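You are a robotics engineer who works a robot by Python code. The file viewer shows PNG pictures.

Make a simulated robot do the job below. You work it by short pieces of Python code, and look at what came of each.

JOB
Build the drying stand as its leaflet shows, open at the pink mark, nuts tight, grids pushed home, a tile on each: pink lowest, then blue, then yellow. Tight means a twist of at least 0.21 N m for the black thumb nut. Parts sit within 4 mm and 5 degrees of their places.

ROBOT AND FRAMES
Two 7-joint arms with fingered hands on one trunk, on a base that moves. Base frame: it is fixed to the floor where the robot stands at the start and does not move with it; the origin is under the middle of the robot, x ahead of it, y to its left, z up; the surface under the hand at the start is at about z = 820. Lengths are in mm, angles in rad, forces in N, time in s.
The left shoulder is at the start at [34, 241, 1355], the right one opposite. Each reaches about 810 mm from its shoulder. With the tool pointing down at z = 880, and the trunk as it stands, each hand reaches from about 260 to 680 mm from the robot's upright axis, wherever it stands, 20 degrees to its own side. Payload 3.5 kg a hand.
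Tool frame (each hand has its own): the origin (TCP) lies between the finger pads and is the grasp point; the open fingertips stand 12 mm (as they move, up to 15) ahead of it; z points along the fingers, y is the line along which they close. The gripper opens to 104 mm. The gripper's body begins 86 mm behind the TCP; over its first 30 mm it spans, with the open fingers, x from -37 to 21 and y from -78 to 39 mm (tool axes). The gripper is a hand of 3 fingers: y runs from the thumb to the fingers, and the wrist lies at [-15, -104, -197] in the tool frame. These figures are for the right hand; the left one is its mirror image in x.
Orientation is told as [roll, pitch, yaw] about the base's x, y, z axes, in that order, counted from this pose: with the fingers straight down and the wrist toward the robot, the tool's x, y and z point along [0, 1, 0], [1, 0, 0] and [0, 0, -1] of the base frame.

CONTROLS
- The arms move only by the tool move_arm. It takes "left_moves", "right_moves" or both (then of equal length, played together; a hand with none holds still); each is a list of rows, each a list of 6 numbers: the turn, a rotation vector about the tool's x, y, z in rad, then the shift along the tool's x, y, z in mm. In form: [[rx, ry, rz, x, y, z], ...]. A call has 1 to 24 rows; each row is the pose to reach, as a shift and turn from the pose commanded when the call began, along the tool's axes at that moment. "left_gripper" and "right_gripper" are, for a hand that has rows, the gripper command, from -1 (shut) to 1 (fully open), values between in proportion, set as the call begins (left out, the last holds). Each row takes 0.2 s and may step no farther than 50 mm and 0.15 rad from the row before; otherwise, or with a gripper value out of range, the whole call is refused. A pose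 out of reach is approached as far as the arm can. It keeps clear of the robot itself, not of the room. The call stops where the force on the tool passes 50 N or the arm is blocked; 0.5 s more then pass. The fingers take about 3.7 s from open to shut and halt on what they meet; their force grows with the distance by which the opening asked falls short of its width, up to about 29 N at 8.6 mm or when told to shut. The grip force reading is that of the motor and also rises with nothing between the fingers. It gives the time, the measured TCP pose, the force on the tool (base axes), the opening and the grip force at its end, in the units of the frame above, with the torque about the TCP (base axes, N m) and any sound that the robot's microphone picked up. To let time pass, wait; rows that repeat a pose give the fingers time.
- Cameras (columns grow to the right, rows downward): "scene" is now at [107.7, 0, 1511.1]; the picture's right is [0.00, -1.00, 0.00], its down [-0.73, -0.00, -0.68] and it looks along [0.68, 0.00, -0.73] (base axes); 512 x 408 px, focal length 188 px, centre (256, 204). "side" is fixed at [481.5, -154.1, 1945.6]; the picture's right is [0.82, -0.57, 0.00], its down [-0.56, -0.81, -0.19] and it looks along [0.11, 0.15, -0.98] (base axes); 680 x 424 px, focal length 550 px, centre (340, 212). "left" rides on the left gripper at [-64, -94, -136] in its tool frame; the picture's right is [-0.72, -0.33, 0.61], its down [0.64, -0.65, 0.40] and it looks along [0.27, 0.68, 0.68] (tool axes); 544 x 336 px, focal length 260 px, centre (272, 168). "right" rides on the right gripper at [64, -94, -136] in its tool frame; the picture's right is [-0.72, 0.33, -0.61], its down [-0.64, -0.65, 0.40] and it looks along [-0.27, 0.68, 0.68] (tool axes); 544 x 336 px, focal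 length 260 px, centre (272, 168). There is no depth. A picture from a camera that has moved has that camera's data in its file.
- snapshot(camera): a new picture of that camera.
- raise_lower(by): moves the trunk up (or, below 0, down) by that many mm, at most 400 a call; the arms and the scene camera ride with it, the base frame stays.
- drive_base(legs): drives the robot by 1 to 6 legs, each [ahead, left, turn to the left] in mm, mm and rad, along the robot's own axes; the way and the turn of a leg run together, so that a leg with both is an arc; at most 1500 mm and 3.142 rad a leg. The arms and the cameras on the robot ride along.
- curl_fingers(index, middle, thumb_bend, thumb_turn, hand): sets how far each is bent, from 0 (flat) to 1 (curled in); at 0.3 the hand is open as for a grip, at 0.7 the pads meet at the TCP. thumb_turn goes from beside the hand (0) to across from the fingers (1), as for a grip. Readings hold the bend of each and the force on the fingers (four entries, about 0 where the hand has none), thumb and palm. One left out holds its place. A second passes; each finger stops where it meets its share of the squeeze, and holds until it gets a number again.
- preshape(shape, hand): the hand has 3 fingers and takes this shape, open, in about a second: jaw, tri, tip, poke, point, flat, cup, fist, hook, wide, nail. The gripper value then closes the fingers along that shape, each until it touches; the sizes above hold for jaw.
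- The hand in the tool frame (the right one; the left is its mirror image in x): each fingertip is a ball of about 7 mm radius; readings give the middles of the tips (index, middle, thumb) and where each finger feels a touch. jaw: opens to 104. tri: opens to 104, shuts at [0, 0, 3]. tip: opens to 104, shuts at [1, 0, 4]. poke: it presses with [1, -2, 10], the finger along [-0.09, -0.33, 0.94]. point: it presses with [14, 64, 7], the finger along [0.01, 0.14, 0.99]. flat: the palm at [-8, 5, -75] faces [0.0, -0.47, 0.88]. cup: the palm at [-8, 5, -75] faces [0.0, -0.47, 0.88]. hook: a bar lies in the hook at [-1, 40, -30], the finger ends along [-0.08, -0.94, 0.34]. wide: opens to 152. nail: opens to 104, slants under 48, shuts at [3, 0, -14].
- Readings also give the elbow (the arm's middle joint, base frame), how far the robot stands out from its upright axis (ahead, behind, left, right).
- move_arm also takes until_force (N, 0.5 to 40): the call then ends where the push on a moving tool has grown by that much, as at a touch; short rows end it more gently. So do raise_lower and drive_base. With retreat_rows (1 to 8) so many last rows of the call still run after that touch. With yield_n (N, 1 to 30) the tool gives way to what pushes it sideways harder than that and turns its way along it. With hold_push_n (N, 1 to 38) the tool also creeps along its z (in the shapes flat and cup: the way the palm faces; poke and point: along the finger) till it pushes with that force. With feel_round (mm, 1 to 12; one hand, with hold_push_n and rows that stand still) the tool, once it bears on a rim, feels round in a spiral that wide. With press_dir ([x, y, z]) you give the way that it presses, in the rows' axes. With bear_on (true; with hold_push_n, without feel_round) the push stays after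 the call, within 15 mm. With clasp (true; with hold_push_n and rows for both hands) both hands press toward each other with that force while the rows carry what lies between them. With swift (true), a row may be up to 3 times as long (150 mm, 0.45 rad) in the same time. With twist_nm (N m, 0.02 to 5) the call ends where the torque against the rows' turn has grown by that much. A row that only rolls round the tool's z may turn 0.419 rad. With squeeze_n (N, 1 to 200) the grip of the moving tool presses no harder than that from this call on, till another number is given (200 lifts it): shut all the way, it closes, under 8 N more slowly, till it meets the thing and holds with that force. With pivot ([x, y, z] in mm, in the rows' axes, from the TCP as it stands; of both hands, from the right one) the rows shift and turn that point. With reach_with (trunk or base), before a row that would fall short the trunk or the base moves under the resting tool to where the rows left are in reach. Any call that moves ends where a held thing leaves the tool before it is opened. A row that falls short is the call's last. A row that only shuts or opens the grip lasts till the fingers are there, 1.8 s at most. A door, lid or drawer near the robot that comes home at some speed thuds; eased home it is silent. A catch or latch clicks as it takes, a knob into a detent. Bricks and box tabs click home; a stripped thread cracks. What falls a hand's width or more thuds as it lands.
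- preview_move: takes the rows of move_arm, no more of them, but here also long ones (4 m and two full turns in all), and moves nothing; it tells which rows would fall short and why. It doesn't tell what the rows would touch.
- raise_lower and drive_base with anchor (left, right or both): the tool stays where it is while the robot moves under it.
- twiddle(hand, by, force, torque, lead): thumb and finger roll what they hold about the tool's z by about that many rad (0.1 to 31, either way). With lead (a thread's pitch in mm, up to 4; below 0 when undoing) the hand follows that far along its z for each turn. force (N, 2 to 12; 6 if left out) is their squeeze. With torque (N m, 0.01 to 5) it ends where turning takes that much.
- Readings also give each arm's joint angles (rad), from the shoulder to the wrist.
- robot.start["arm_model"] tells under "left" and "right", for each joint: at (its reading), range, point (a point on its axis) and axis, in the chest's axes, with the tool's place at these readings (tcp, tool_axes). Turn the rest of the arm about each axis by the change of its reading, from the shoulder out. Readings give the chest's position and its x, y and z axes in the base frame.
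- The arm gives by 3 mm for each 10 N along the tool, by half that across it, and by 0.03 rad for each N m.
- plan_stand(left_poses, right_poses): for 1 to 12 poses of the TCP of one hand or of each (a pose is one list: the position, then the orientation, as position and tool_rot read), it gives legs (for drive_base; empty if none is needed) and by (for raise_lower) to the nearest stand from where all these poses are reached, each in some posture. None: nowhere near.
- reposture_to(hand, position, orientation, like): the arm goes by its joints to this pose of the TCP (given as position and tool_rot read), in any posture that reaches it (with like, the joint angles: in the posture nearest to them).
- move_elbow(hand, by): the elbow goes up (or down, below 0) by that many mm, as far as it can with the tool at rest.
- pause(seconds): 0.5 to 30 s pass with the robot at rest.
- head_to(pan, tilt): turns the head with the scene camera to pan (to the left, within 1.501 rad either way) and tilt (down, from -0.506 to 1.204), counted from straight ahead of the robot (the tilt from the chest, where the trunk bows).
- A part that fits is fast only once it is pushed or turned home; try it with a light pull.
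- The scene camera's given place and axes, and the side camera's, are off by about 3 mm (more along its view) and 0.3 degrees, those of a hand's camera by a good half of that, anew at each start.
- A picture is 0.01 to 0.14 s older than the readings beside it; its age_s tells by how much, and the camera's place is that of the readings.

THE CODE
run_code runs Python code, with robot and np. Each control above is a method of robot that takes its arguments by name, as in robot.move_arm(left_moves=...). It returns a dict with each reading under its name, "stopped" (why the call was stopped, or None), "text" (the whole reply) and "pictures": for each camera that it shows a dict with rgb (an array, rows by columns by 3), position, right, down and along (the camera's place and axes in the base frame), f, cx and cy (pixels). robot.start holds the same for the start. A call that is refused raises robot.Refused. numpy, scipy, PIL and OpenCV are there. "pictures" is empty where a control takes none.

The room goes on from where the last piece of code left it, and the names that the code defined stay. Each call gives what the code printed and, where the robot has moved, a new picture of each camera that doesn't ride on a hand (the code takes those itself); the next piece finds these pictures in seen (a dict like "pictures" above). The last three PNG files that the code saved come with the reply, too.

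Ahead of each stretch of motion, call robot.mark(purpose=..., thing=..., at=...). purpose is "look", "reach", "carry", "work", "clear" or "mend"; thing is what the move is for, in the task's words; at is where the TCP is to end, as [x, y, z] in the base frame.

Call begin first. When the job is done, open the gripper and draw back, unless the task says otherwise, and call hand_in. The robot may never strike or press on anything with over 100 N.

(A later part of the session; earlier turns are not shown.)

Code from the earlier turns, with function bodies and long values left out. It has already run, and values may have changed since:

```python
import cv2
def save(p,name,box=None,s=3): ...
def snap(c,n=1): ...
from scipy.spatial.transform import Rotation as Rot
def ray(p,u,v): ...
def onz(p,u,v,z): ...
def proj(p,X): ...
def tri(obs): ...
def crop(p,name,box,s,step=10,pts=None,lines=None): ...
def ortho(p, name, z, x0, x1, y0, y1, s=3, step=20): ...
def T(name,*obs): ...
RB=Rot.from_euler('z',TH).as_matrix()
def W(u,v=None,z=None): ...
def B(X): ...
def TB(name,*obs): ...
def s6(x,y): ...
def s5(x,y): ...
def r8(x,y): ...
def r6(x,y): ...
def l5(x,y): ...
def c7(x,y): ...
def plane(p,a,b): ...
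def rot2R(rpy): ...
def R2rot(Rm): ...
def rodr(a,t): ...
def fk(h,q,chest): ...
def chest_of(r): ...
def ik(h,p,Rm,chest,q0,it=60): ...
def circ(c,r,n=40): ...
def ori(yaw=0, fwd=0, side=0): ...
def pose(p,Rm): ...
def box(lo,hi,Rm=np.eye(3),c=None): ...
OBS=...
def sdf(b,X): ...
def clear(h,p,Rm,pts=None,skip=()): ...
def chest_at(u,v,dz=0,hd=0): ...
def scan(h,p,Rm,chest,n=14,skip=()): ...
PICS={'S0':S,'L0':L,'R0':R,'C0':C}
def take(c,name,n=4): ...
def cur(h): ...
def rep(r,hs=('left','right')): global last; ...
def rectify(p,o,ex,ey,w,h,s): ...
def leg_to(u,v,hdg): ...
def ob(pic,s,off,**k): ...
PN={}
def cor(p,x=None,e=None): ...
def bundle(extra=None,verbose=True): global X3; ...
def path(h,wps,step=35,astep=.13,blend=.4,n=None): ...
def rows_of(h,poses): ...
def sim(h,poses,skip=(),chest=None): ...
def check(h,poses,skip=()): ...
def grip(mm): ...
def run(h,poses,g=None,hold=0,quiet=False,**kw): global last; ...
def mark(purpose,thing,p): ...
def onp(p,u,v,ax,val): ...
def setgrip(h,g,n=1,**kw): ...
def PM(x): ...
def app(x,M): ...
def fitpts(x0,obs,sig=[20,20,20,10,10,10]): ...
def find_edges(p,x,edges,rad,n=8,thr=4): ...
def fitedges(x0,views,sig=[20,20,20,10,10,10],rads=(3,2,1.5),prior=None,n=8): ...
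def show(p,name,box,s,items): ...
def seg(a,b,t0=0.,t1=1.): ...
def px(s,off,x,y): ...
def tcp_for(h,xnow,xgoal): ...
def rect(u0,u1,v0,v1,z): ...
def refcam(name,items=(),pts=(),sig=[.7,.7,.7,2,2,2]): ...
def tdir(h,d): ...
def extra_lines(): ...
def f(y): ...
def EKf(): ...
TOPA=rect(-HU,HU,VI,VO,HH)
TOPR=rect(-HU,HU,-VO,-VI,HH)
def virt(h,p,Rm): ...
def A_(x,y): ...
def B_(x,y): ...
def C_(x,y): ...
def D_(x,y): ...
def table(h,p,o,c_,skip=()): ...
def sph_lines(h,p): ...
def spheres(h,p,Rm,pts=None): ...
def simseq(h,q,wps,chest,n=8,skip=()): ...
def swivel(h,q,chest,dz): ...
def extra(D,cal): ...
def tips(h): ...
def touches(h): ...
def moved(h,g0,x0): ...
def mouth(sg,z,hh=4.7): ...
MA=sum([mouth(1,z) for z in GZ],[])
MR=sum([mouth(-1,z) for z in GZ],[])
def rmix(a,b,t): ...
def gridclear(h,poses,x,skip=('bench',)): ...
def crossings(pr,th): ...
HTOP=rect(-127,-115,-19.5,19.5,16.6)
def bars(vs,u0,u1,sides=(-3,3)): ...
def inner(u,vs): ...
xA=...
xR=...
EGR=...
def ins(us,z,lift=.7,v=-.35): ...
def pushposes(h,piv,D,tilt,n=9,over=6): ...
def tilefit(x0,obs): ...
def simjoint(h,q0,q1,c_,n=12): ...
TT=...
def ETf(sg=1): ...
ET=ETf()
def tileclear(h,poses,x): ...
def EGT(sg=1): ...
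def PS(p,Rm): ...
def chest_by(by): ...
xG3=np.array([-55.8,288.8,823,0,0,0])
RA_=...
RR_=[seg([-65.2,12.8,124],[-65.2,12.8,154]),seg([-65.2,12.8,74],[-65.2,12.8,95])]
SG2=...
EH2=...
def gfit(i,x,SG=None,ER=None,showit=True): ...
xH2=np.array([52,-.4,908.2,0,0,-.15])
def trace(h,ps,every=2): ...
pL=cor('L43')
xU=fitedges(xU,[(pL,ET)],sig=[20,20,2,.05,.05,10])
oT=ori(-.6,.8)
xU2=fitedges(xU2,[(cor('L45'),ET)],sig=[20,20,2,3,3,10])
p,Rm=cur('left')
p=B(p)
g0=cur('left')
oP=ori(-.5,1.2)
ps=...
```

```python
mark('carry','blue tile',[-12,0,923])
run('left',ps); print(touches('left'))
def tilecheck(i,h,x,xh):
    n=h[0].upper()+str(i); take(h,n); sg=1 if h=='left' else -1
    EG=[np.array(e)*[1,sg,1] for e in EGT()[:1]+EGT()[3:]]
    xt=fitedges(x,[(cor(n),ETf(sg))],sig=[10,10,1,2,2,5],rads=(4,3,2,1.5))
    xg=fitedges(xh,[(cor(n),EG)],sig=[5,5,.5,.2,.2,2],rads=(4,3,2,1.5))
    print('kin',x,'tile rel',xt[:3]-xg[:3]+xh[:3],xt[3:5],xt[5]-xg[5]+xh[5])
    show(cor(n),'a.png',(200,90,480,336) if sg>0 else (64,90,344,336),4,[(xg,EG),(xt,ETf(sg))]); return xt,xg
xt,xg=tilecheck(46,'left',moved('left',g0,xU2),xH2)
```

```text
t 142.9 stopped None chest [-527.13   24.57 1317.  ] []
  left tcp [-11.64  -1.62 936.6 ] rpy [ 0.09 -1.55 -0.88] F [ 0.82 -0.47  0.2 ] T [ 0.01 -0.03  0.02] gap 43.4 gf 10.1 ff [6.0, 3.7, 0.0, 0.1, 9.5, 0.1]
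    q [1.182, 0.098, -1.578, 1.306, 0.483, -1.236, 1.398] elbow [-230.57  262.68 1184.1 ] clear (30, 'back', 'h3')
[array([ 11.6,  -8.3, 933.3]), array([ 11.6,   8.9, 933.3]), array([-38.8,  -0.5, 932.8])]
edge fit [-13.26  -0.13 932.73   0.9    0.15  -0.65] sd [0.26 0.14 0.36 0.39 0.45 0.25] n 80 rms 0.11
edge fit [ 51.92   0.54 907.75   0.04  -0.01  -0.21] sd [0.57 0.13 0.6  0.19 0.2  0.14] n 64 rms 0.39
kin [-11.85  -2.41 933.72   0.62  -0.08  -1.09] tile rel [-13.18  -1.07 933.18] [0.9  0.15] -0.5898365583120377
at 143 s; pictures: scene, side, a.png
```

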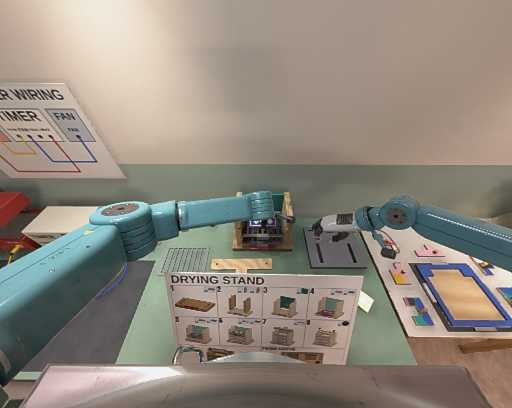

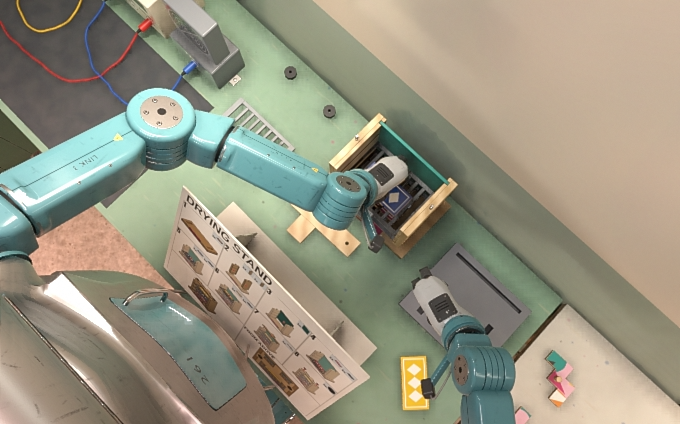

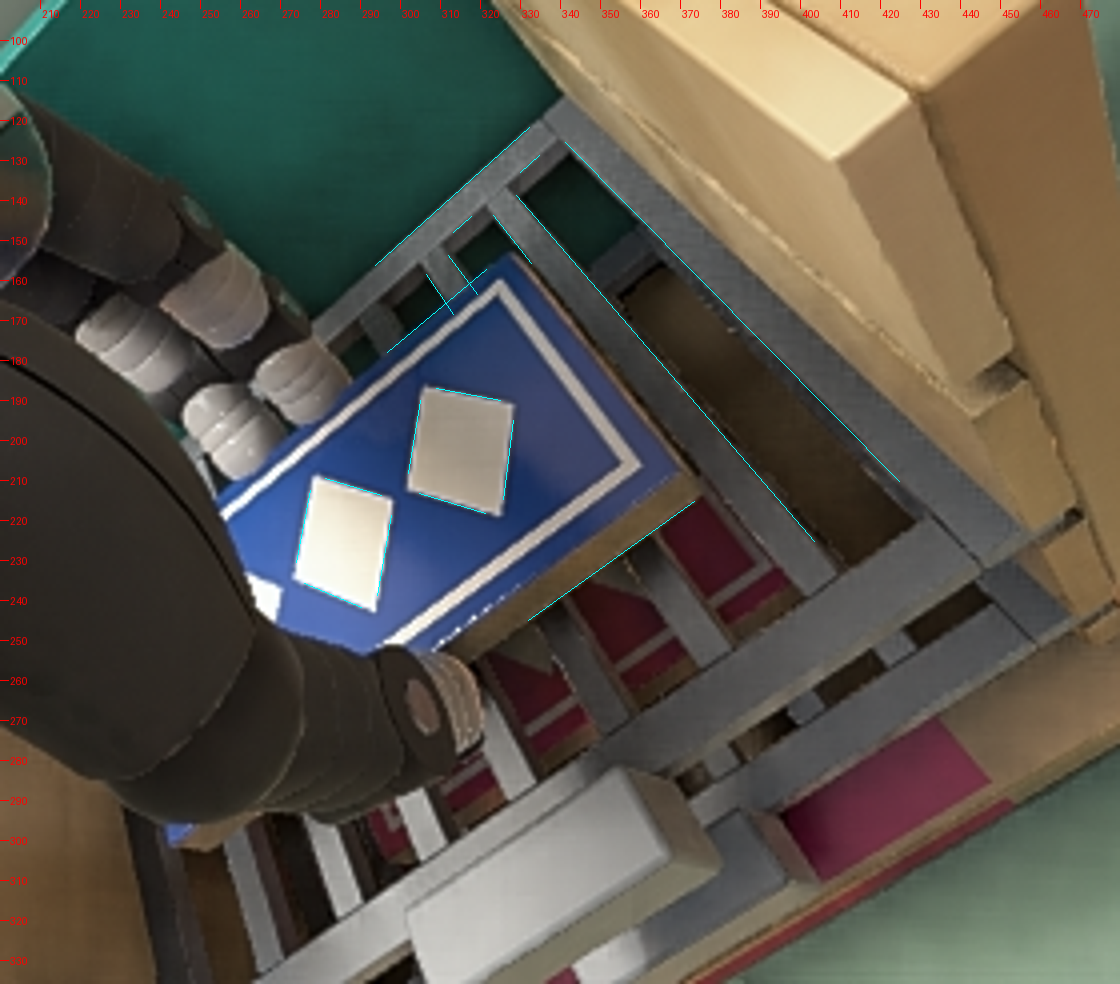

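```python
p,Rm=cur('left'); p=B(p)
Rg=RB@Rot.from_euler('z',0.4,degrees=True).as_matrix()@RB.T@Rm
run('left',[(W(p+[0,.8,-d]),Rg) for d in (5,9,11,12.5,14,15.5)],until_force=2.5)
xt,xg=tilecheck(47,'left',xt+np.r_[B(cur('left')[0])-p,0,0,.4],xH2)
ok=abs(xt[0]-xg[0]+52+13)<2.2 and abs(xt[1]-xg[1])<2.2 and abs(xt[2]-xg[2]-12.6)<1.5
print(ok)
if ok:
    p,Rm=cur('left'); p=B(p)
    mark('clear','blue tile',[-17,0,1000])
    setgrip('left',grip(57))
    ps=path('left',[(p+[-1,0,25],Rm),((-17,1,1000),Rm)],step=30)
    s,t=check('left',ps)
    if s[0]>15 and t.startswith('every'): run('left',ps)
    xt,xg=tilecheck(48,'left',xt,xH2)
```

```text
t 144.8 stopped stopped in row 6 (left hand): the force on the tool changed by as much as was asked; the commanded pose now lies on the row's line, as far along as the tool got chest [-527.21   24.68 1316.9 ] []
  left tcp [-11.62   0.01 921.7 ] rpy [ 0.05 -1.49 -0.31] F [-0.84  0.88  0.2 ] T [ 0.02  0.02 -0.01] gap 43.9 gf 9.1 ff [6.6, 3.2, 0.1, 0.0, 10.9, 0.0]
    q [1.159, 0.086, -1.581, 1.272, 0.461, -1.215, 1.405] elbow [-238.22  261.14 1177.5 ] clear (26, 'back', 'h3')
edge fit [-12.53  -0.88 920.69   2.18   5.     0.67] sd [0.38 0.24 0.57 0.53 0.88 0.32] n 80 rms 0.55
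edge fit [ 54.05  -0.32 907.2    0.08  -0.1   -0.15] sd [0.64 0.13 0.64 0.2  0.23 0.14] n 64 rms 0.33
kin [-13.24   1.5  917.83   0.9    0.15  -0.25] tile rel [-14.58  -0.97 921.68] [2.18 5.  ] 0.6634998227744257
True
t 146.1 stopped None chest [-527.11   24.66 1317.  ] []
  left tcp [-11.42  -0.03 921.7 ] rpy [ 0.05 -1.49 -0.31] F [ 0.63  0.59 -0.6 ] T [-0.01  0.    0.02] gap 58.8 gf 0.0 ff [0.0, 0.0, 0.0, 0.0, 0.7, 0.1]
    q [1.159, 0.086, -1.583, 1.272, 0.461, -1.215, 1.407] elbow [-238.22  261.14 1177.5 ] clear (25, 'back', 'h3')
[[-5.5, 34.7, 4.1], [10.9, 36.1, 4.3], [0.4, -39.1, 3.4]] ['left_touch: [-, -, [-3.9, -43.6, 12.3]]']
left rows 4 worst (30, 'back', 'h3', 0) ikerr 0.0 q [ 1.27  0.14 -1.51  1.46  0.56 -1.39  1.38] elbow [-223.04  278.45 1212.64]
preview: every row is in reach
left fingertips at the last pose, as now bent (base frame): [[718.0, -2.0, 998.0], [716.0, 14.0, 998.0], [644.0, -11.0, 997.0]]
t 147.2 stopped None chest [-526.45   23.92 1317.9 ] []
  left tcp [ -18.31    0.73 1001.2 ] rpy [ 0.16 -1.72 -0.36] F [0.29 0.45 0.1 ] T [ 0.01  0.02 -0.01] gap 57.1 gf 0.0 ff [0.0, 0.1, 0.1, 0.0, 0.0, 0.1]
    q [1.272, 0.14, -1.508, 1.464, 0.562, -1.389, 1.381] elbow [-223.49  277.28 1212.7 ] clear (76, 'studA', 'h3')
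edge fit [-13.46  -0.27 919.69   3.27   9.3    1.06] sd [0.43 0.24 0.94 0.85 1.14 0.46] n 80 rms 0.48
edge fit [ 52.02   0.22 907.93   0.03  -0.01  -0.34] sd [0.4  0.12 0.55 0.2  0.2  0.14] n 63 rms 0.25
kin [-12.53  -0.88 920.69   2.18   5.     0.67] tile rel [-13.48  -0.89 919.96] [3.27 9.3 ] 1.2499488179663112
at 147 s; pictures: scene, side, a.png
```

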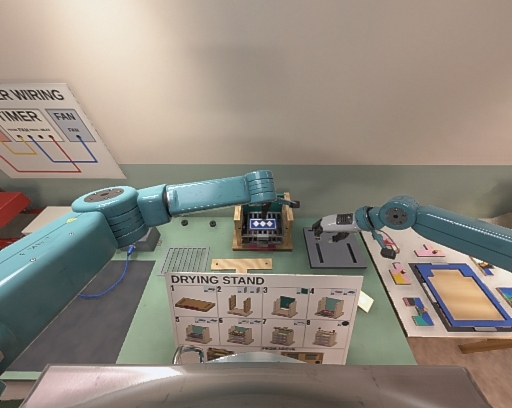

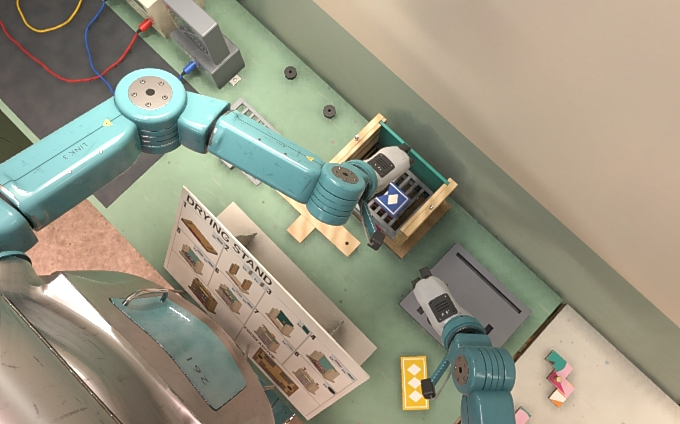

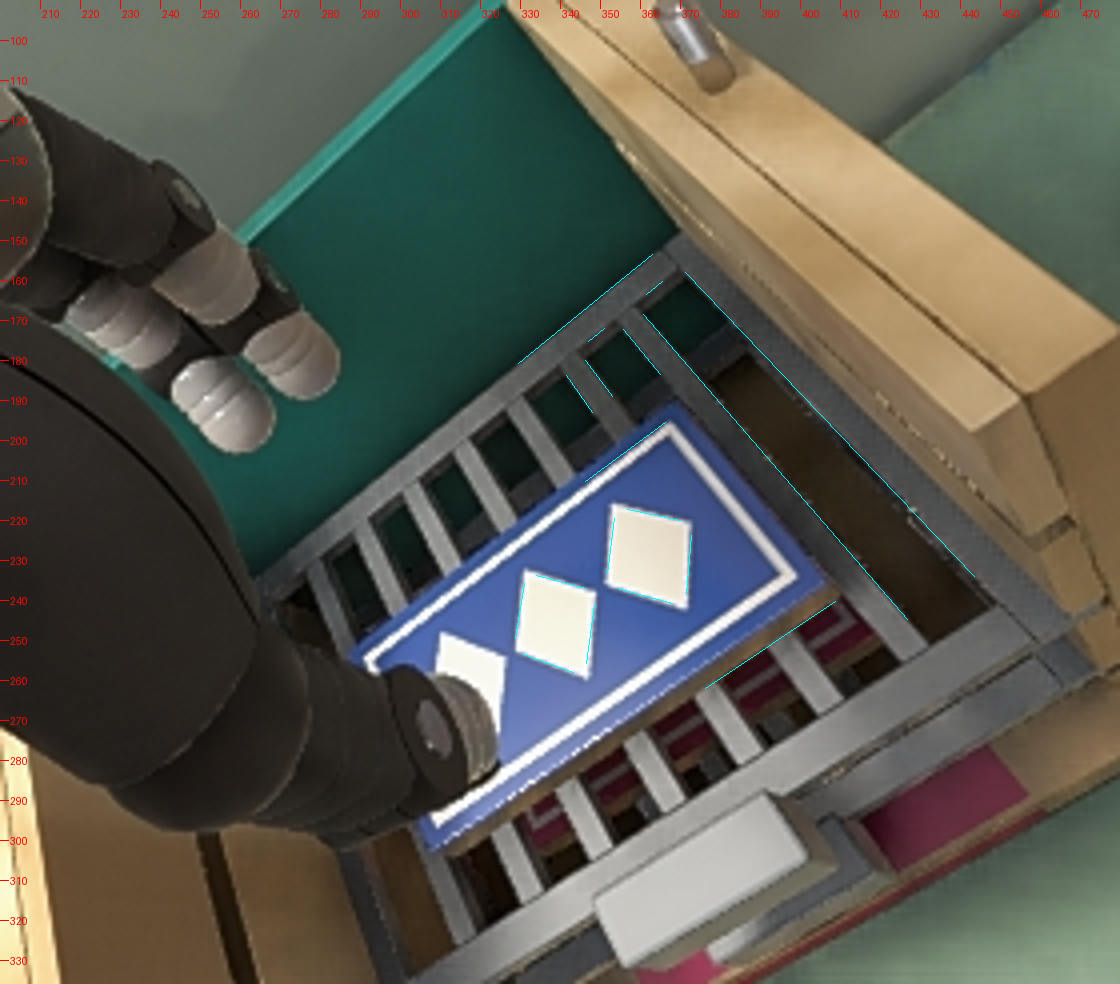

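```python
xt=fitedges([-13,0,xg[2]+12.6,0,0,0],[(cor('L48'),ET[1:])],sig=[20,20,.1,.1,.1,10]); print('blue rel',xt[:3]-xg[:3]+xH2[:3],xt[5]-xg[5])
OBS['tile2']=box([-38,-52,911],[13,49,921]); OBS['hand2']=box([-75,-20,905],[-63,20,925])
p,Rm=cur('left'); p=B(p)
oG3=ori(-179.5,6.5,-8)
ps=path('left',[((-22,3,1032),Rm),((-80,70,1065),ori(-35,0)),((-150,200,1020),ori(-105,3)),((-176,286,935),ori(-165,6,-7)),((-178,289,866),oG3)],step=45,astep=.148)
print(np.linalg.norm(np.array(rows_of('left',ps))[:,:3],axis=1).round(3), np.array(rows_of('left',ps))[-3:,:3])
s,t=check('left',ps); Q=trace('left',ps,3)
```

```text
edge fit [-13.95  -0.52 920.48  -0.01   0.02   0.31] sd [0.11 0.07 0.12 0.1  0.1  0.22] n 71 rms 0.18
blue rel [-13.97  -1.14 920.75] 0.6515487235062161
[0.   0.13 0.28 0.42 0.57 0.72 0.86 1.01 1.15 1.3  1.45 1.59 1.74 1.88 2.03 2.17 2.32 2.46 2.61 2.75 2.9  3.04 3.12] [[-0.2   0.09  2.89]
 [-0.21  0.12  3.03]
 [-0.22  0.13  3.11]]
left rows 23 worst (40, 'fan', 'cam', 21) ikerr 0.1 q [ 1.13  0.76 -1.64  1.41  1.71 -1.47 -2.56] elbow [-297.3   450.59 1201.77]
preview: every row is in reach
left fingertips at the last pose, as now bent (base frame): [[434.0, 246.0, 858.0], [436.0, 229.0, 860.0], [505.0, 256.0, 867.0]]
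[ -21.    2. 1023.] [ 1.3   0.16 -1.49  1.52  0.59 -1.44  1.38] 0 [-219.  283. 1223.] (84, 'wall', 'h3')
[ -63.   50. 1055.] [ 1.35  0.47 -1.46  1.86  0.78 -1.25  1.02] 0 [-235.  375. 1243.] (106, 'studA', 'h3')
[ -95.   97. 1056.] [ 1.37  0.71 -1.48  1.97  1.08 -0.98  0.46] 0 [-268.  441. 1258.] (108, 'leaflet', 'cam')
[-120.  144. 1039.] [ 1.37  0.87 -1.52  1.93  1.52 -0.87 -0.31] 0 [-297.  476. 1263.] (91, 'leaflet', 'cam')
[-143.  189. 1020.] [ 1.32  0.93 -1.49  1.83  1.85 -1.03 -1.03] 0 [-313.  489. 1257.] (101, 'leaflet', 'h3')
[-159.  229.  991.] [ 1.27  0.92 -1.49  1.7   1.96 -1.25 -1.58] 0 [-314.  488. 1246.] (73, 'leaflet', 'h3')
[-170.  265.  956.] [ 1.23  0.88 -1.53  1.59  1.92 -1.44 -2.05] 0 [-310.  480. 1236.] (73, 'leaflet', 'h3')
[-177.  288.  886.] [ 1.16  0.79 -1.61  1.46  1.75 -1.48 -2.49] 0 [-300.  459. 1210.] (40, 'fan', 'cam')
min [ 1.13  0.16 -1.64  1.41  0.59 -1.5  -2.56] max [ 1.38  0.93 -1.46  1.97  1.96 -0.87  1.38] maxstep [0.04 0.11 0.04 0.14 0.15 0.09 0.27]
at 147 s; pictures: scene, side
```

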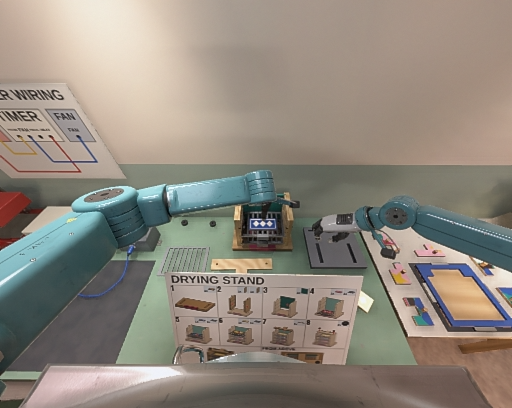

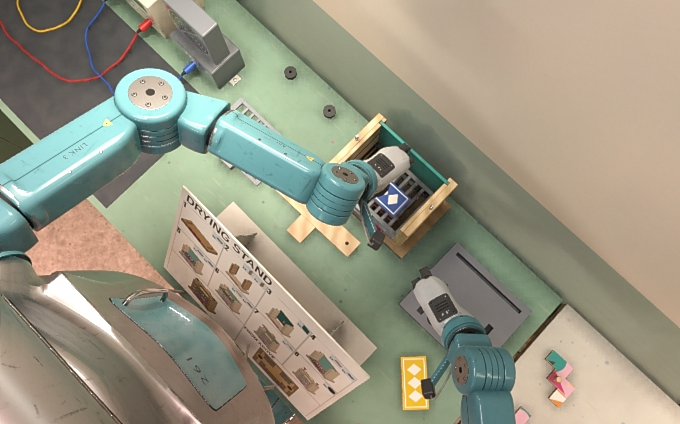

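```python
mark('reach','grid 3',[-178,288.6,837])
run('left',ps,g=grip(24))
take('left','L49')
xg=fitedges(xG3+[-1.5,0,-.5,0,0,0],[(cor('L49'),EH2)],sig=[5,5,1,.3,.3,3],rads=(4,3,2,1.5))
show(cor('L49'),'a.png',(240,100,544,336),4,[(xg,EH2+HTOP)]); print(tips('left'))
```

```text
t 152.5 stopped None chest [-526.45   23.92 1317.8 ] []
  left tcp [-177.95  289.42  865.6 ] rpy [  -8.05   -6.3  -179.67] F [0.08 0.39 0.  ] T [-0.03 -0.01 -0.02] gap 23.7 gf 0.1 ff [0.0, 0.0, 0.0, 0.1, 0.0, 0.0]
    q [1.114, 0.752, -1.6, 1.405, 1.691, -1.487, -2.562] elbow [-296.25  450.71 1196.8 ] clear (40, 'fan', 'cam')
edge fit [-58.54 289.56 821.85  -0.18  -0.11   0.06] sd [0.17 0.17 0.41 0.25 0.29 0.13] n 99 rms 0.45
[[-195.56  293.77  859.26]
 [-196.75  277.5   861.33]
 [-157.18  289.55  864.24]]
at 152 s; pictures: scene, side, a.png
```

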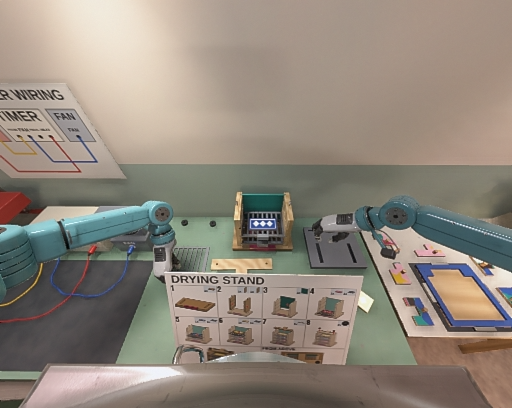

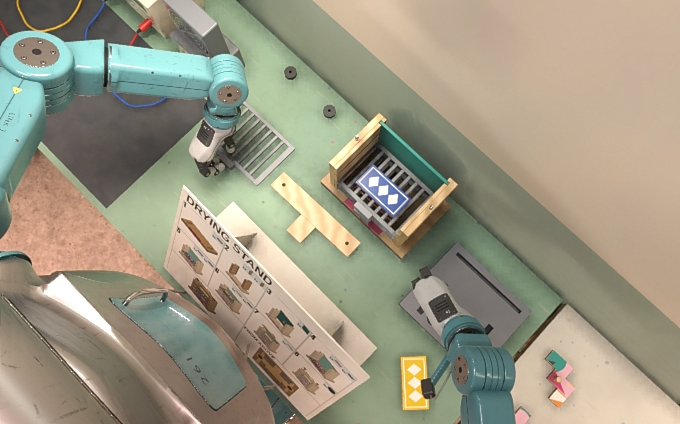

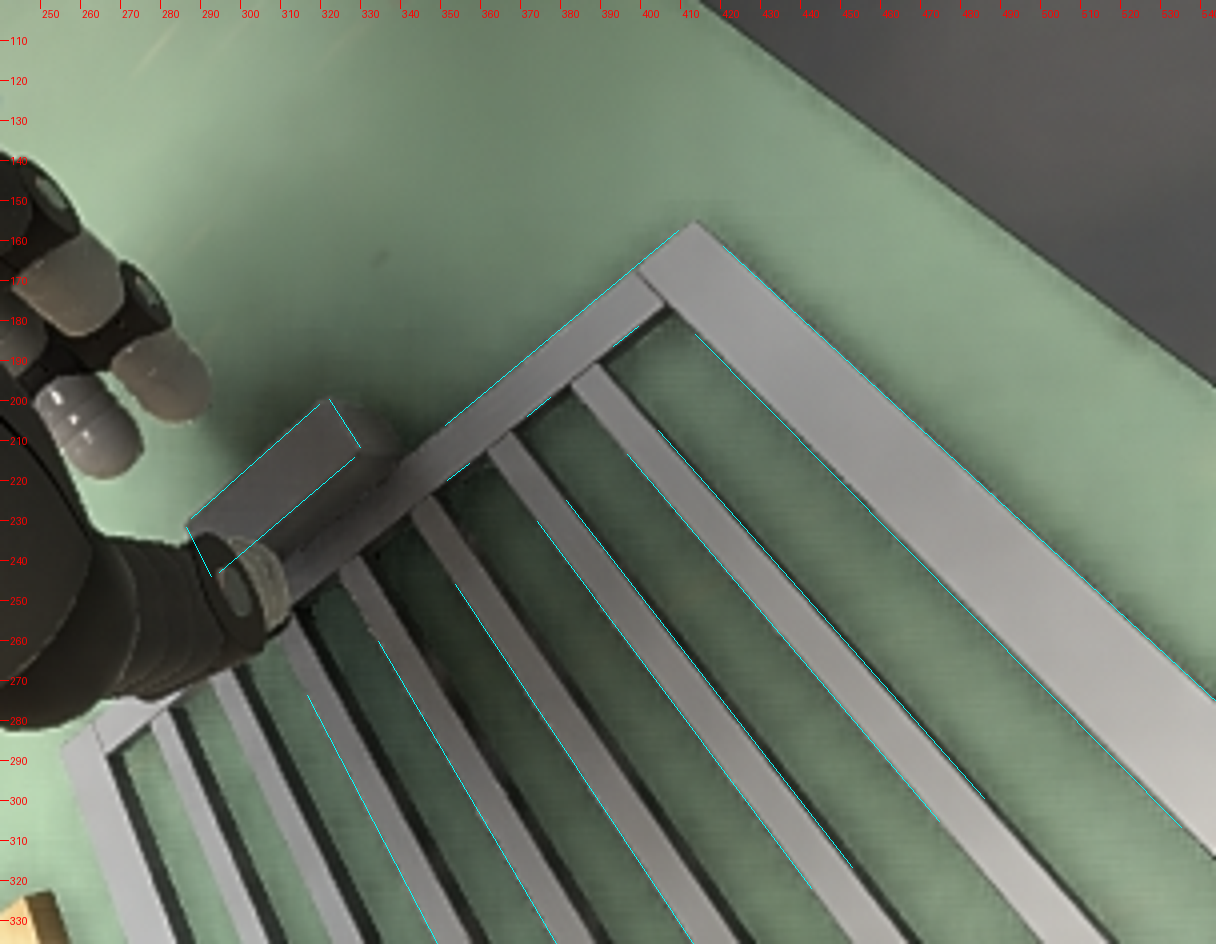

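```python
run('left',[(W(np.array([-179,289.5,z])),oG3) for z in (858,848,841,838,836.2)],until_force=4)
take('left','L50'); xg=fitedges(xg,[(cor('L50'),EH2)],sig=[5,5,1,.3,.3,3],rads=(4,3,2,1.5))
p=B(cur('left')[0]); print(tips('left'),touches('left'))
if abs(xg[0]-121-p[0])<3 and abs(xg[1]-p[1])<3 and p[2]<838:
    run('left',[cur('left')],g=-1,hold=3,squeeze_n=16)
    print(tips('left'),touches('left'))
    take('left','L51'); xg=fitedges(xg,[(cor('L51'),EH2)],sig=[5,5,3,2,2,3],rads=(6,4,3,2,1.5))
    show(cor('L51'),'a.png',(240,100,544,336),4,[(xg,EH2+HTOP)])
```

```text
t 154.2 stopped None chest [-526.35   23.9  1317.8 ] []
  left tcp [-179.1   288.74  834.8 ] rpy [  -8.04   -6.31 -179.55] F [-0.18  1.16 -0.4 ] T [-0.01 -0.03  0.  ] gap 23.7 gf 0.0 ff [0.0, 0.0, 0.1, 0.0, 0.0, 0.0]
    q [1.061, 0.705, -1.606, 1.312, 1.67, -1.447, -2.613] elbow [-297.16  438.96 1181.1 ] clear (42, 'fan', 'cam')
edge fit [-58.28 289.29 822.03  -0.45  -0.12   0.11] sd [0.16 0.17 0.36 0.23 0.25 0.12] n 97 rms 0.52
[[-196.73  293.05  828.46]
 [-197.88  276.77  830.53]
 [-158.33  288.91  833.44]] []
t 155.9 stopped None chest [-526.37   23.8  1317.8 ] []
  left tcp [-179.02  288.62  835.3 ] rpy [  -8.04   -6.31 -179.55] F [0.35 0.24 1.4 ] T [0.03 0.06 0.01] gap 8.1 gf 16.5 ff [10.1, 4.4, 0.0, 0.0, 16.1, 0.0]
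    q [1.061, 0.707, -1.606, 1.314, 1.67, -1.447, -2.611] elbow [-298.81  438.37 1183.  ] clear (42, 'fan', 'cam')
[[-189.27  293.57  829.49]
 [-189.82  277.69  831.47]
 [-167.01  288.53  834.01]] [array([-184.8,  293.6,  829.7]), array([-185.8,  278. ,  832.1]), array([-170.6,  288.9,  833.2])]
edge fit [-57.89 288.78 822.41  -0.62  -0.55  -0.2 ] sd [0.18 0.19 0.69 0.25 0.53 0.14] n 97 rms 0.51
at 156 s; pictures: scene, side, a.png
```

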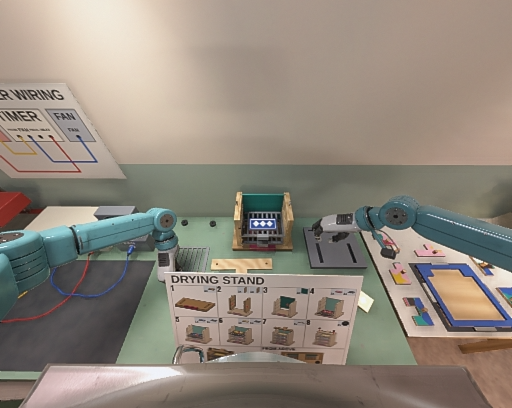

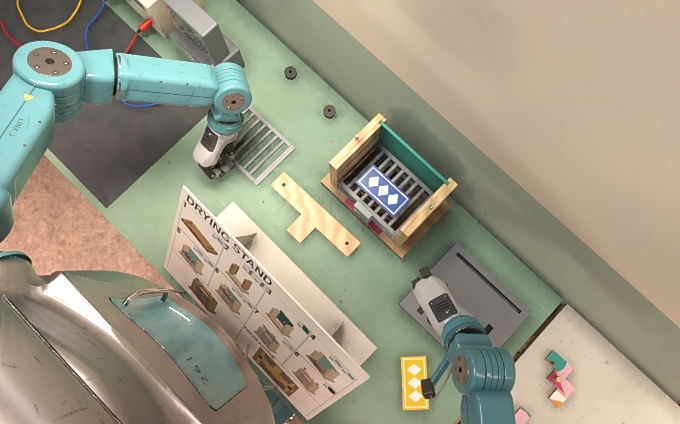

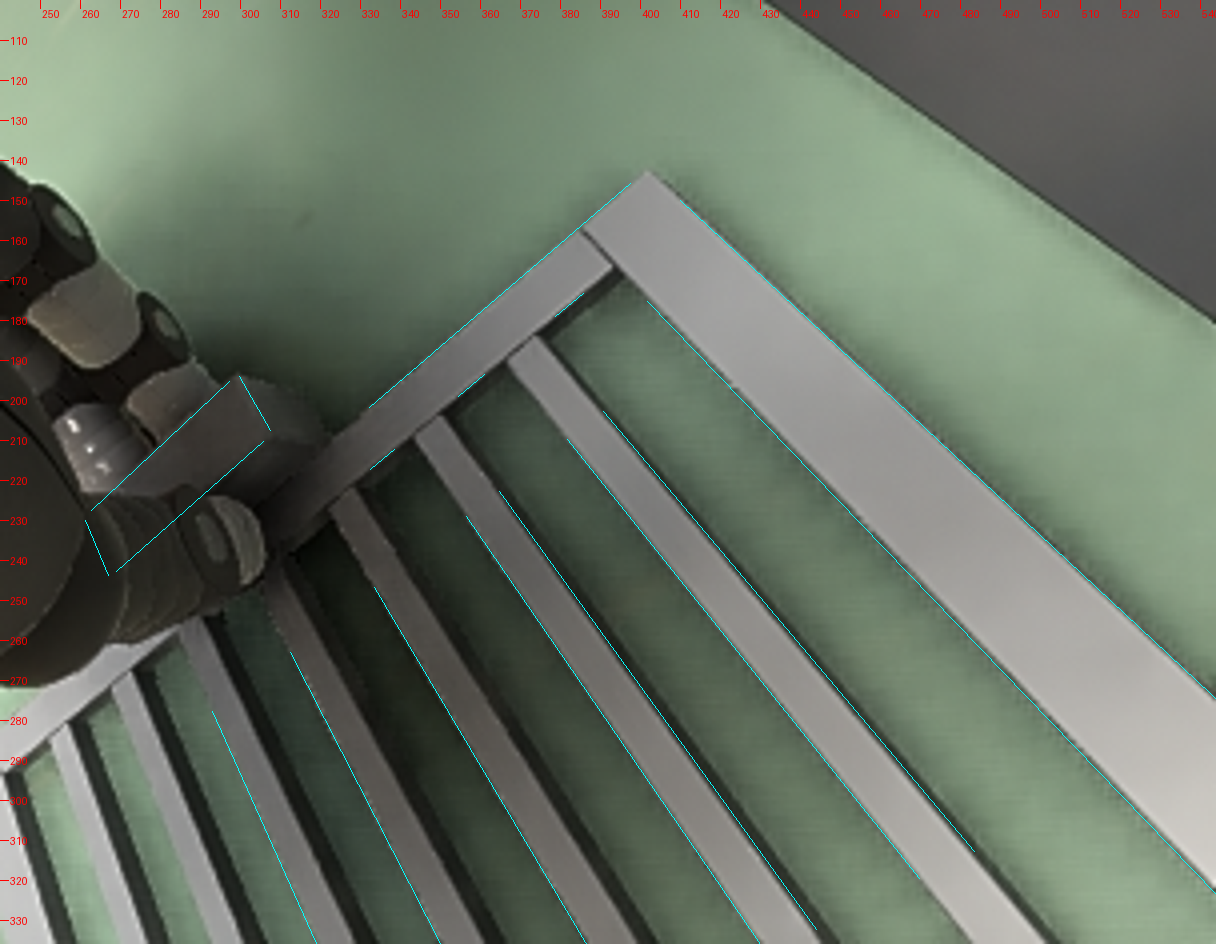

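```python
xg=np.array([-57.2,288.8,822.6,-.25,.2,-.1]); g0=cur('left'); xg0=xg.copy(); p=B(g0[0])
del OBS['grids']
mark('carry','grid 3',[-195,0,970])
ps=[(W(p+[0,0,4]),g0[1])]+path('left',[(p+[0,0,40],g0[1]),tcp_for('left',xg,[-84,215,935,0,0,0]),tcp_for('left',xg,[-82,25,957,0,0,0]),tcp_for('left',xg,[-75,-.4,957,0,0,-.15])],step=30)
ps=ps[:-1]+[(ps[-1][0]*.75+ps[-2][0]*.25,ps[-1][1]),ps[-1]]
s,t=check('left',ps); gc=gridclear('left',ps,xg)
if s[0]>20 and gc>7 and t.startswith('every'):
    run('left',ps); print(touches('left'))
    EGR3=[e for e in EGR]
    xG,xl=gfit(52,moved('left',g0,xg0))
    show(cor('S52'),'b.png',(270,130,470,310),5,[(xG,SG2),(xA,TOPA),(xR,TOPR+MR)])
```

```text
left rows 15 worst (26, 'leaflet', 'h3', 11) ikerr 0.0 q [ 1.26  0.11 -1.54  1.37  1.76 -1.54 -1.94] elbow [-223.6   269.39 1209.11]
preview: every row is in reach
left fingertips at the last pose, as now bent (base frame): [[496.0, -36.0, 964.0], [500.0, -52.0, 967.0], [520.0, -37.0, 969.0]]
grid clear (10.3, 'sideA', 14)
t 159.3 stopped None chest [-526.29   23.68 1317.7 ] []
  left tcp [-195.08   -0.2   971.6 ] rpy [  -7.77   -6.69 -179.29] F [ 0.53  0.1  -1.5 ] T [0.03 0.06 0.01] gap 7.6 gf 16.3 ff [10.1, 4.4, 0.1, 0.1, 15.6, 0.0]
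    q [1.267, 0.112, -1.538, 1.368, 1.766, -1.538, -1.932] elbow [-219.68  270.3  1211.4 ] clear (32, 'leaflet', 'h3')
[array([-201.1,    6.2,  965.5]), array([-201.1,  -11.5,  968.2]), array([-187.5,    0.1,  968.9])]
kin [-73.19   0.7  959.62  -0.01  -0.14   0.21]
edge fit [-75.29  -0.96 957.64   0.02  -1.34  -0.57] sd [0.2  0.19 0.75 0.3  0.58 0.15] n 97 rms 0.56
edge fit [-72.84  -0.86 959.5    0.13  -0.38  -0.58] sd [0.14 0.16 0.09 0.07 0.12 0.12] n 270 rms 0.51
at 159 s; pictures: scene, side, a.png, b.png
```

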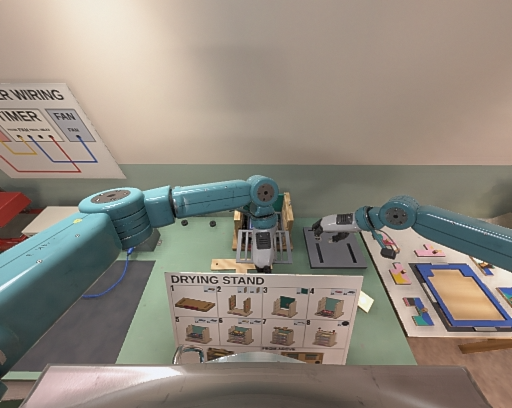

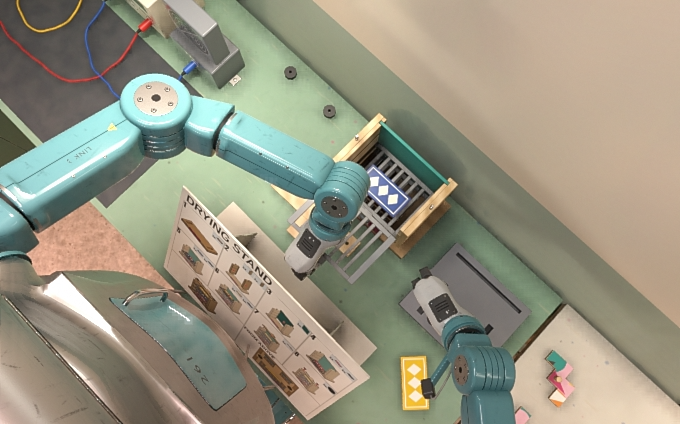

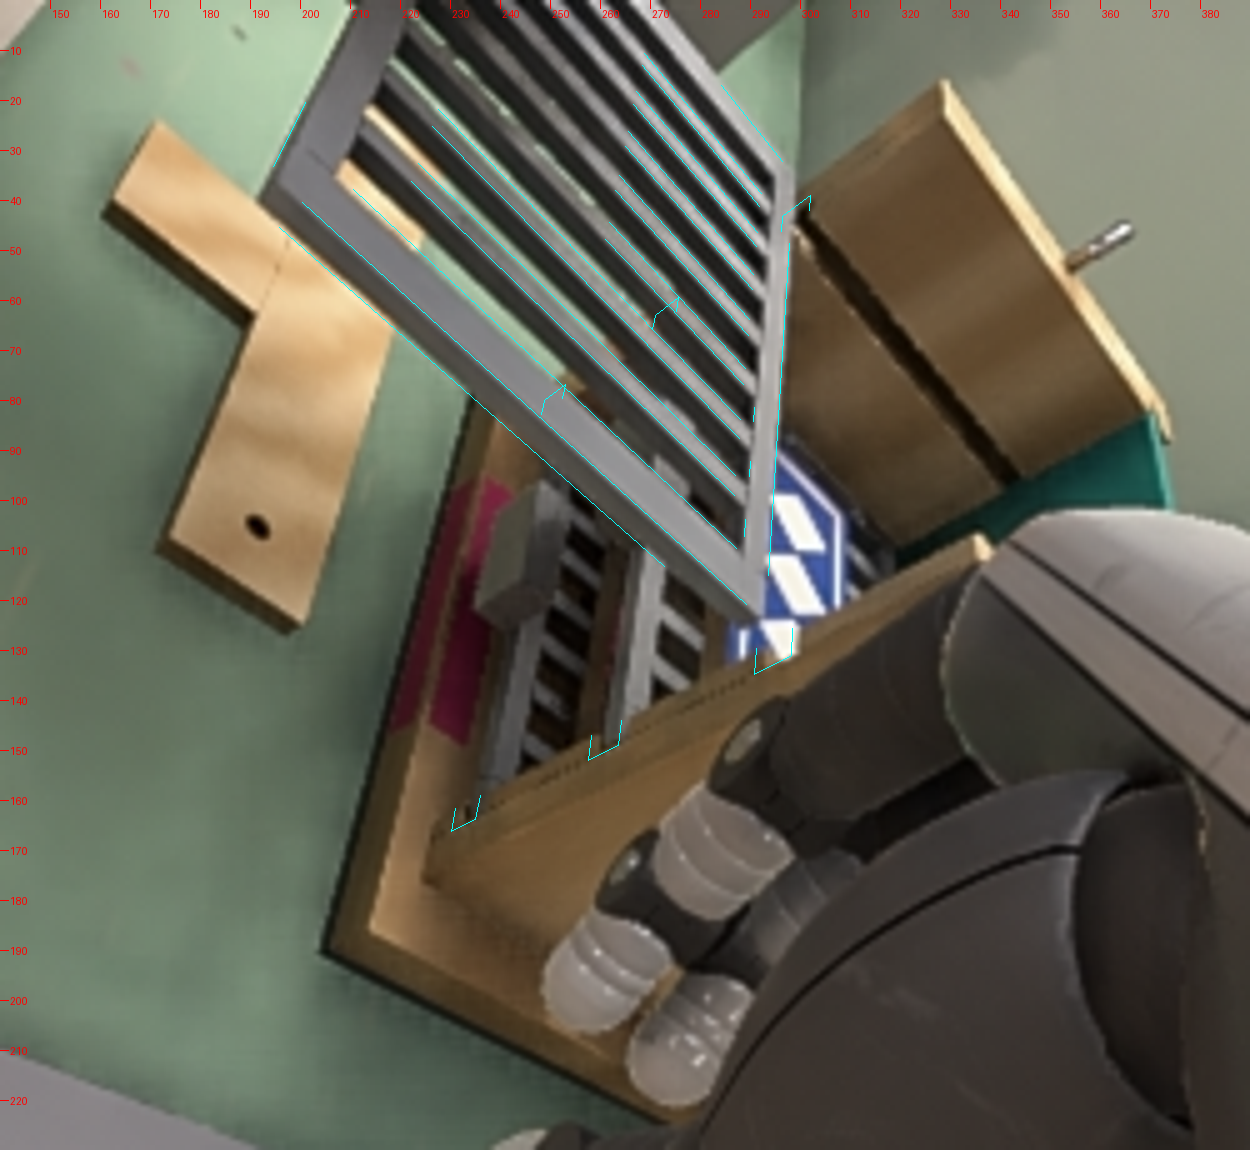

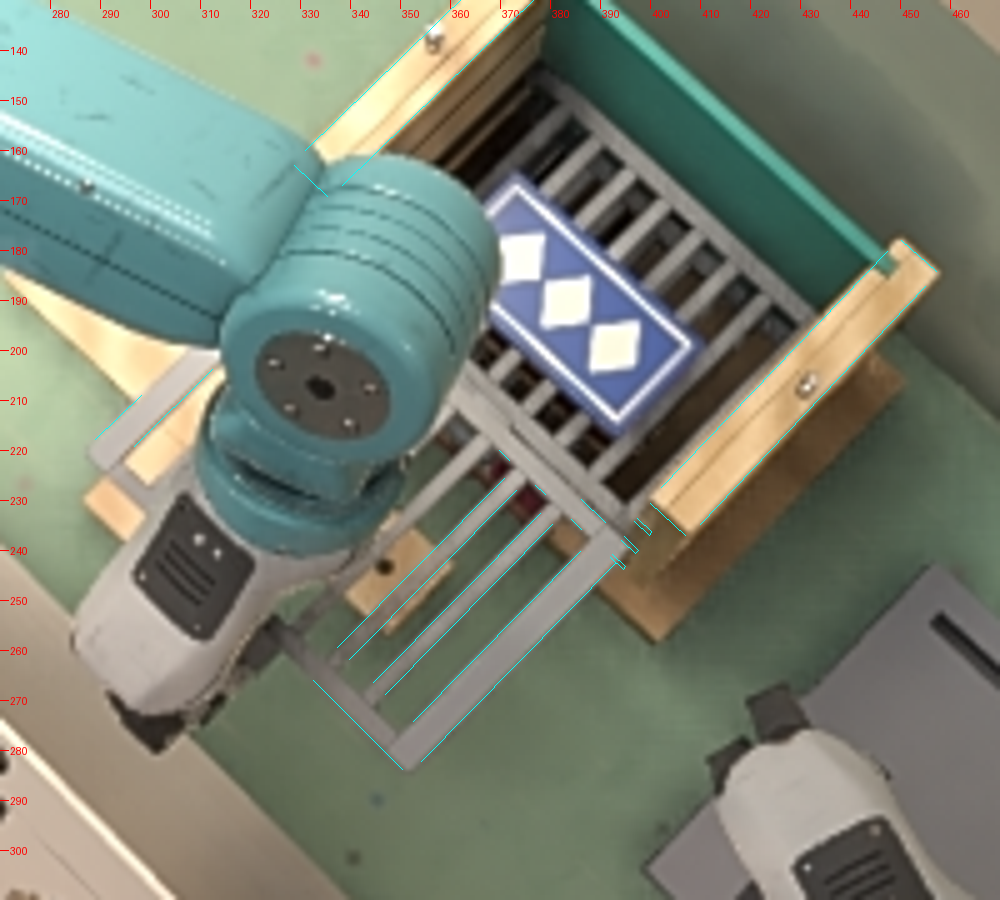

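```python
def same(n,ref='R39'):
    for k in('position','right','down','along'): PICS[n][k]=PICS[ref][k]
    PN[n]=PN[ref]
    a=cv2.cvtColor(PICS[ref]['rgb'],cv2.COLOR_RGB2GRAY).astype(np.float32); b=cv2.cvtColor(PICS[n]['rgb'],cv2.COLOR_RGB2GRAY).astype(np.float32)
    print('shift',[np.round(cv2.phaseCorrelate(a[y:y+60,x:x+60].copy(),b[y:y+60,x:x+60].copy(),cv2.createHanningWindow((60,60),cv2.CV_32F))[0],2) for x,y in[(185,160),(330,25),(120,230)]])
same('R52')
xG=fitedges(xG,[(cor('R52'),EGR),(cor('S52'),SG2)],sig=[10,10,10,3,3,3]); g0=cur('left'); xg0=xG.copy()
ps=[(W(a[0]),a[1]) for a in [tcp_for('left',xG,x) for x in ([-70,-.35,957.3,0,0,-.15],[-67.5,-.35,957,0,0,-.15])]]
run('left',ps,until_force=4)
take('side','S53',6); take('right','R53'); same('R53')
xG=fitedges([-67.5,-.35,957,0,0,-.15],[(cor('R53'),EGR),(cor('S53'),SG2)],sig=[10,10,10,3,3,3]); print(moved('left',g0,xg0))
show(cor('R53'),'a.png',(180,0,350,170),7,[(xG,EGR[:5]),(xA,MA),(xR,MR)])
```

```text
shift [array([ 0.06, -0.13]), array([-0.03, -0.1 ]), array([ 0.22, -0.23])]
edge fit [-73.41  -0.69 958.66   0.41  -0.41  -0.59] sd [0.15 0.17 0.11 0.06 0.14 0.14] n 276 rms 0.45
t 160.1 stopped None chest [-526.27   23.78 1317.7 ] []
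  left tcp [-187.34   -0.72  969.6 ] rpy [  -7.97   -6.29 -178.91] F [ 0.04  0.2  -0.9 ] T [-0.02  0.05  0.  ] gap 7.6 gf 16.0 ff [10.2, 4.4, 0.0, 0.0, 15.6, 0.1]
    q [1.265, 0.105, -1.531, 1.33, 1.773, -1.545, -1.96] elbow [-227.17  267.   1208.  ] clear (40, 'leaflet', 'h3')
shift [array([ 0.01, -0.07]), array([-0.02, -0.18]), array([ 0.18, -0.1 ])]
edge fit [-66.94   0.09 956.61   0.02  -0.01  -0.28] sd [0.16 0.18 0.12 0.07 0.14 0.15] n 273 rms 0.49
[-65.76  -0.59 955.71   0.16   0.04  -0.27]
at 160 s; pictures: scene, side, a.png
```

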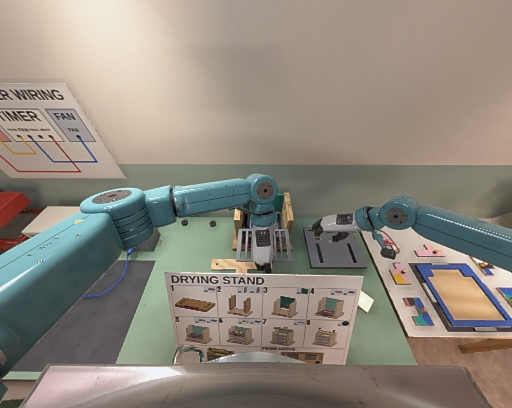

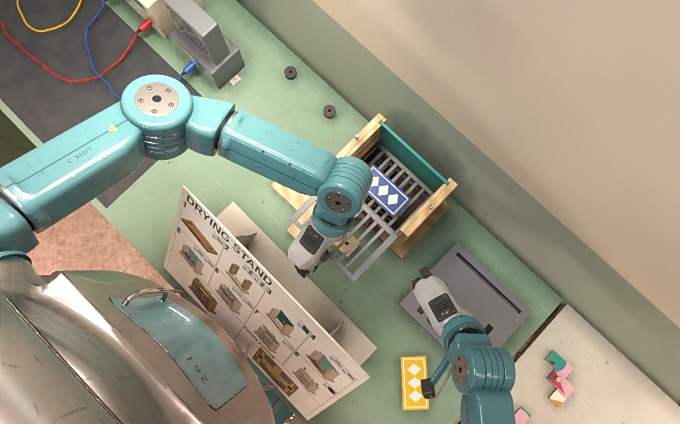

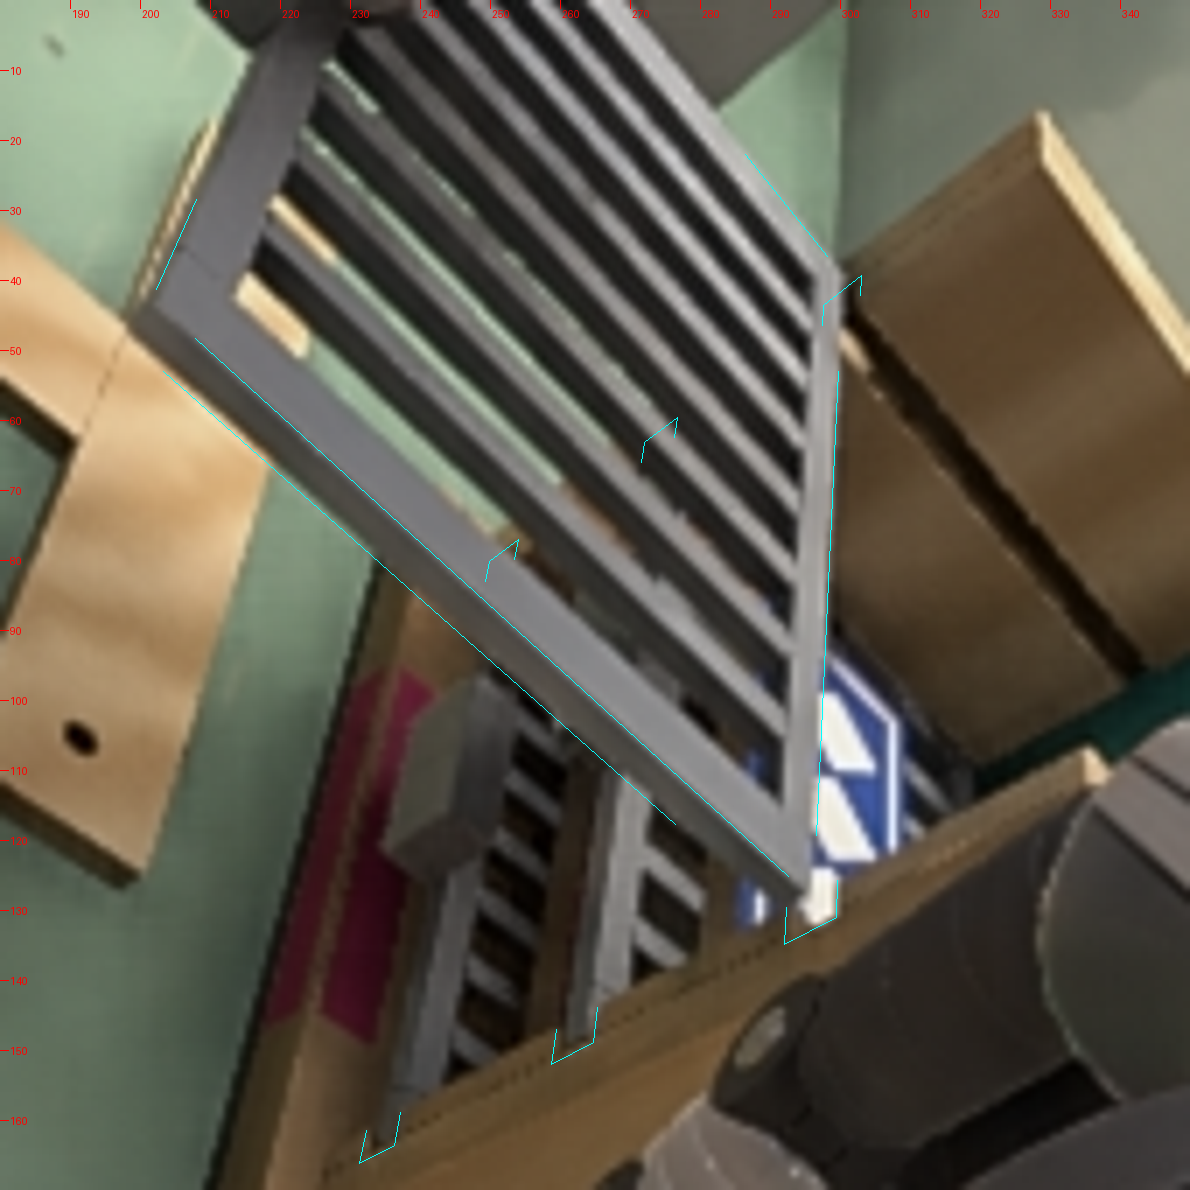

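```python
xG=np.array([-66.9,0,956.55,0.03,0,-.27]); g0=cur('left'); xg0=xG.copy()
mark('work','grid 3',[-67,0,973])
ps=ins([-65,-62.5,-60,-57,-53,-48,-43,-38,-33,-28,-23,-18,-13,-8,-3,2,7,12],956.5,lift=.4)
s,t=check('left',ps)
if t.startswith('every'): run('left',ps,until_force=5)
xk=moved('left',g0,xg0); print(xk,touches('left'))
take('right','R54'); same('R54')
show(cor('R54'),'a.png',(180,0,390,200),5,[(xk,EGR[:2]+EGR[4:5]),(xA,MA+RA_),(xR,MR+RR_)])
```

```text
left rows 18 worst (42, 'leaflet', 'h3', 0) ikerr 0.1 q [ 1.32 -0.1  -1.51  0.77  1.79 -1.66 -2.3 ] elbow [-222.56  207.03 1228.5 ]
preview: every row is in reach
left fingertips at the last pose, as now bent (base frame): [[581.0, -20.0, 964.0], [582.0, -36.0, 966.0], [603.0, -20.0, 968.0]]
t 164.1 stopped None chest [-526.27   23.78 1317.7 ] []
  left tcp [-110.22   -1.58  969.8 ] rpy [  -8.09   -6.4  -178.94] F [ 0.57 -0.22  0.2 ] T [ 0.01  0.04 -0.03] gap 7.5 gf 16.4 ff [10.0, 4.7, 0.0, 0.0, 15.9, 0.0]
    q [1.309, -0.094, -1.491, 0.777, 1.77, -1.669, -2.297] elbow [-220.56  208.99 1225.1 ] clear (62, 'sideA', 'thumb')
[ 10.24  -0.91 957.    -0.08  -0.12  -0.28] [array([-116.1,    4.9,  963.1]), array([-116. ,  -11.6,  967.2]), array([-102.1,    0.3,  967.3])]
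shift [array([-0.09, -0.29]), array([-0.13,  0.06]), array([-0.01, -0.3 ])]
at 164 s; pictures: scene, side, a.png
```

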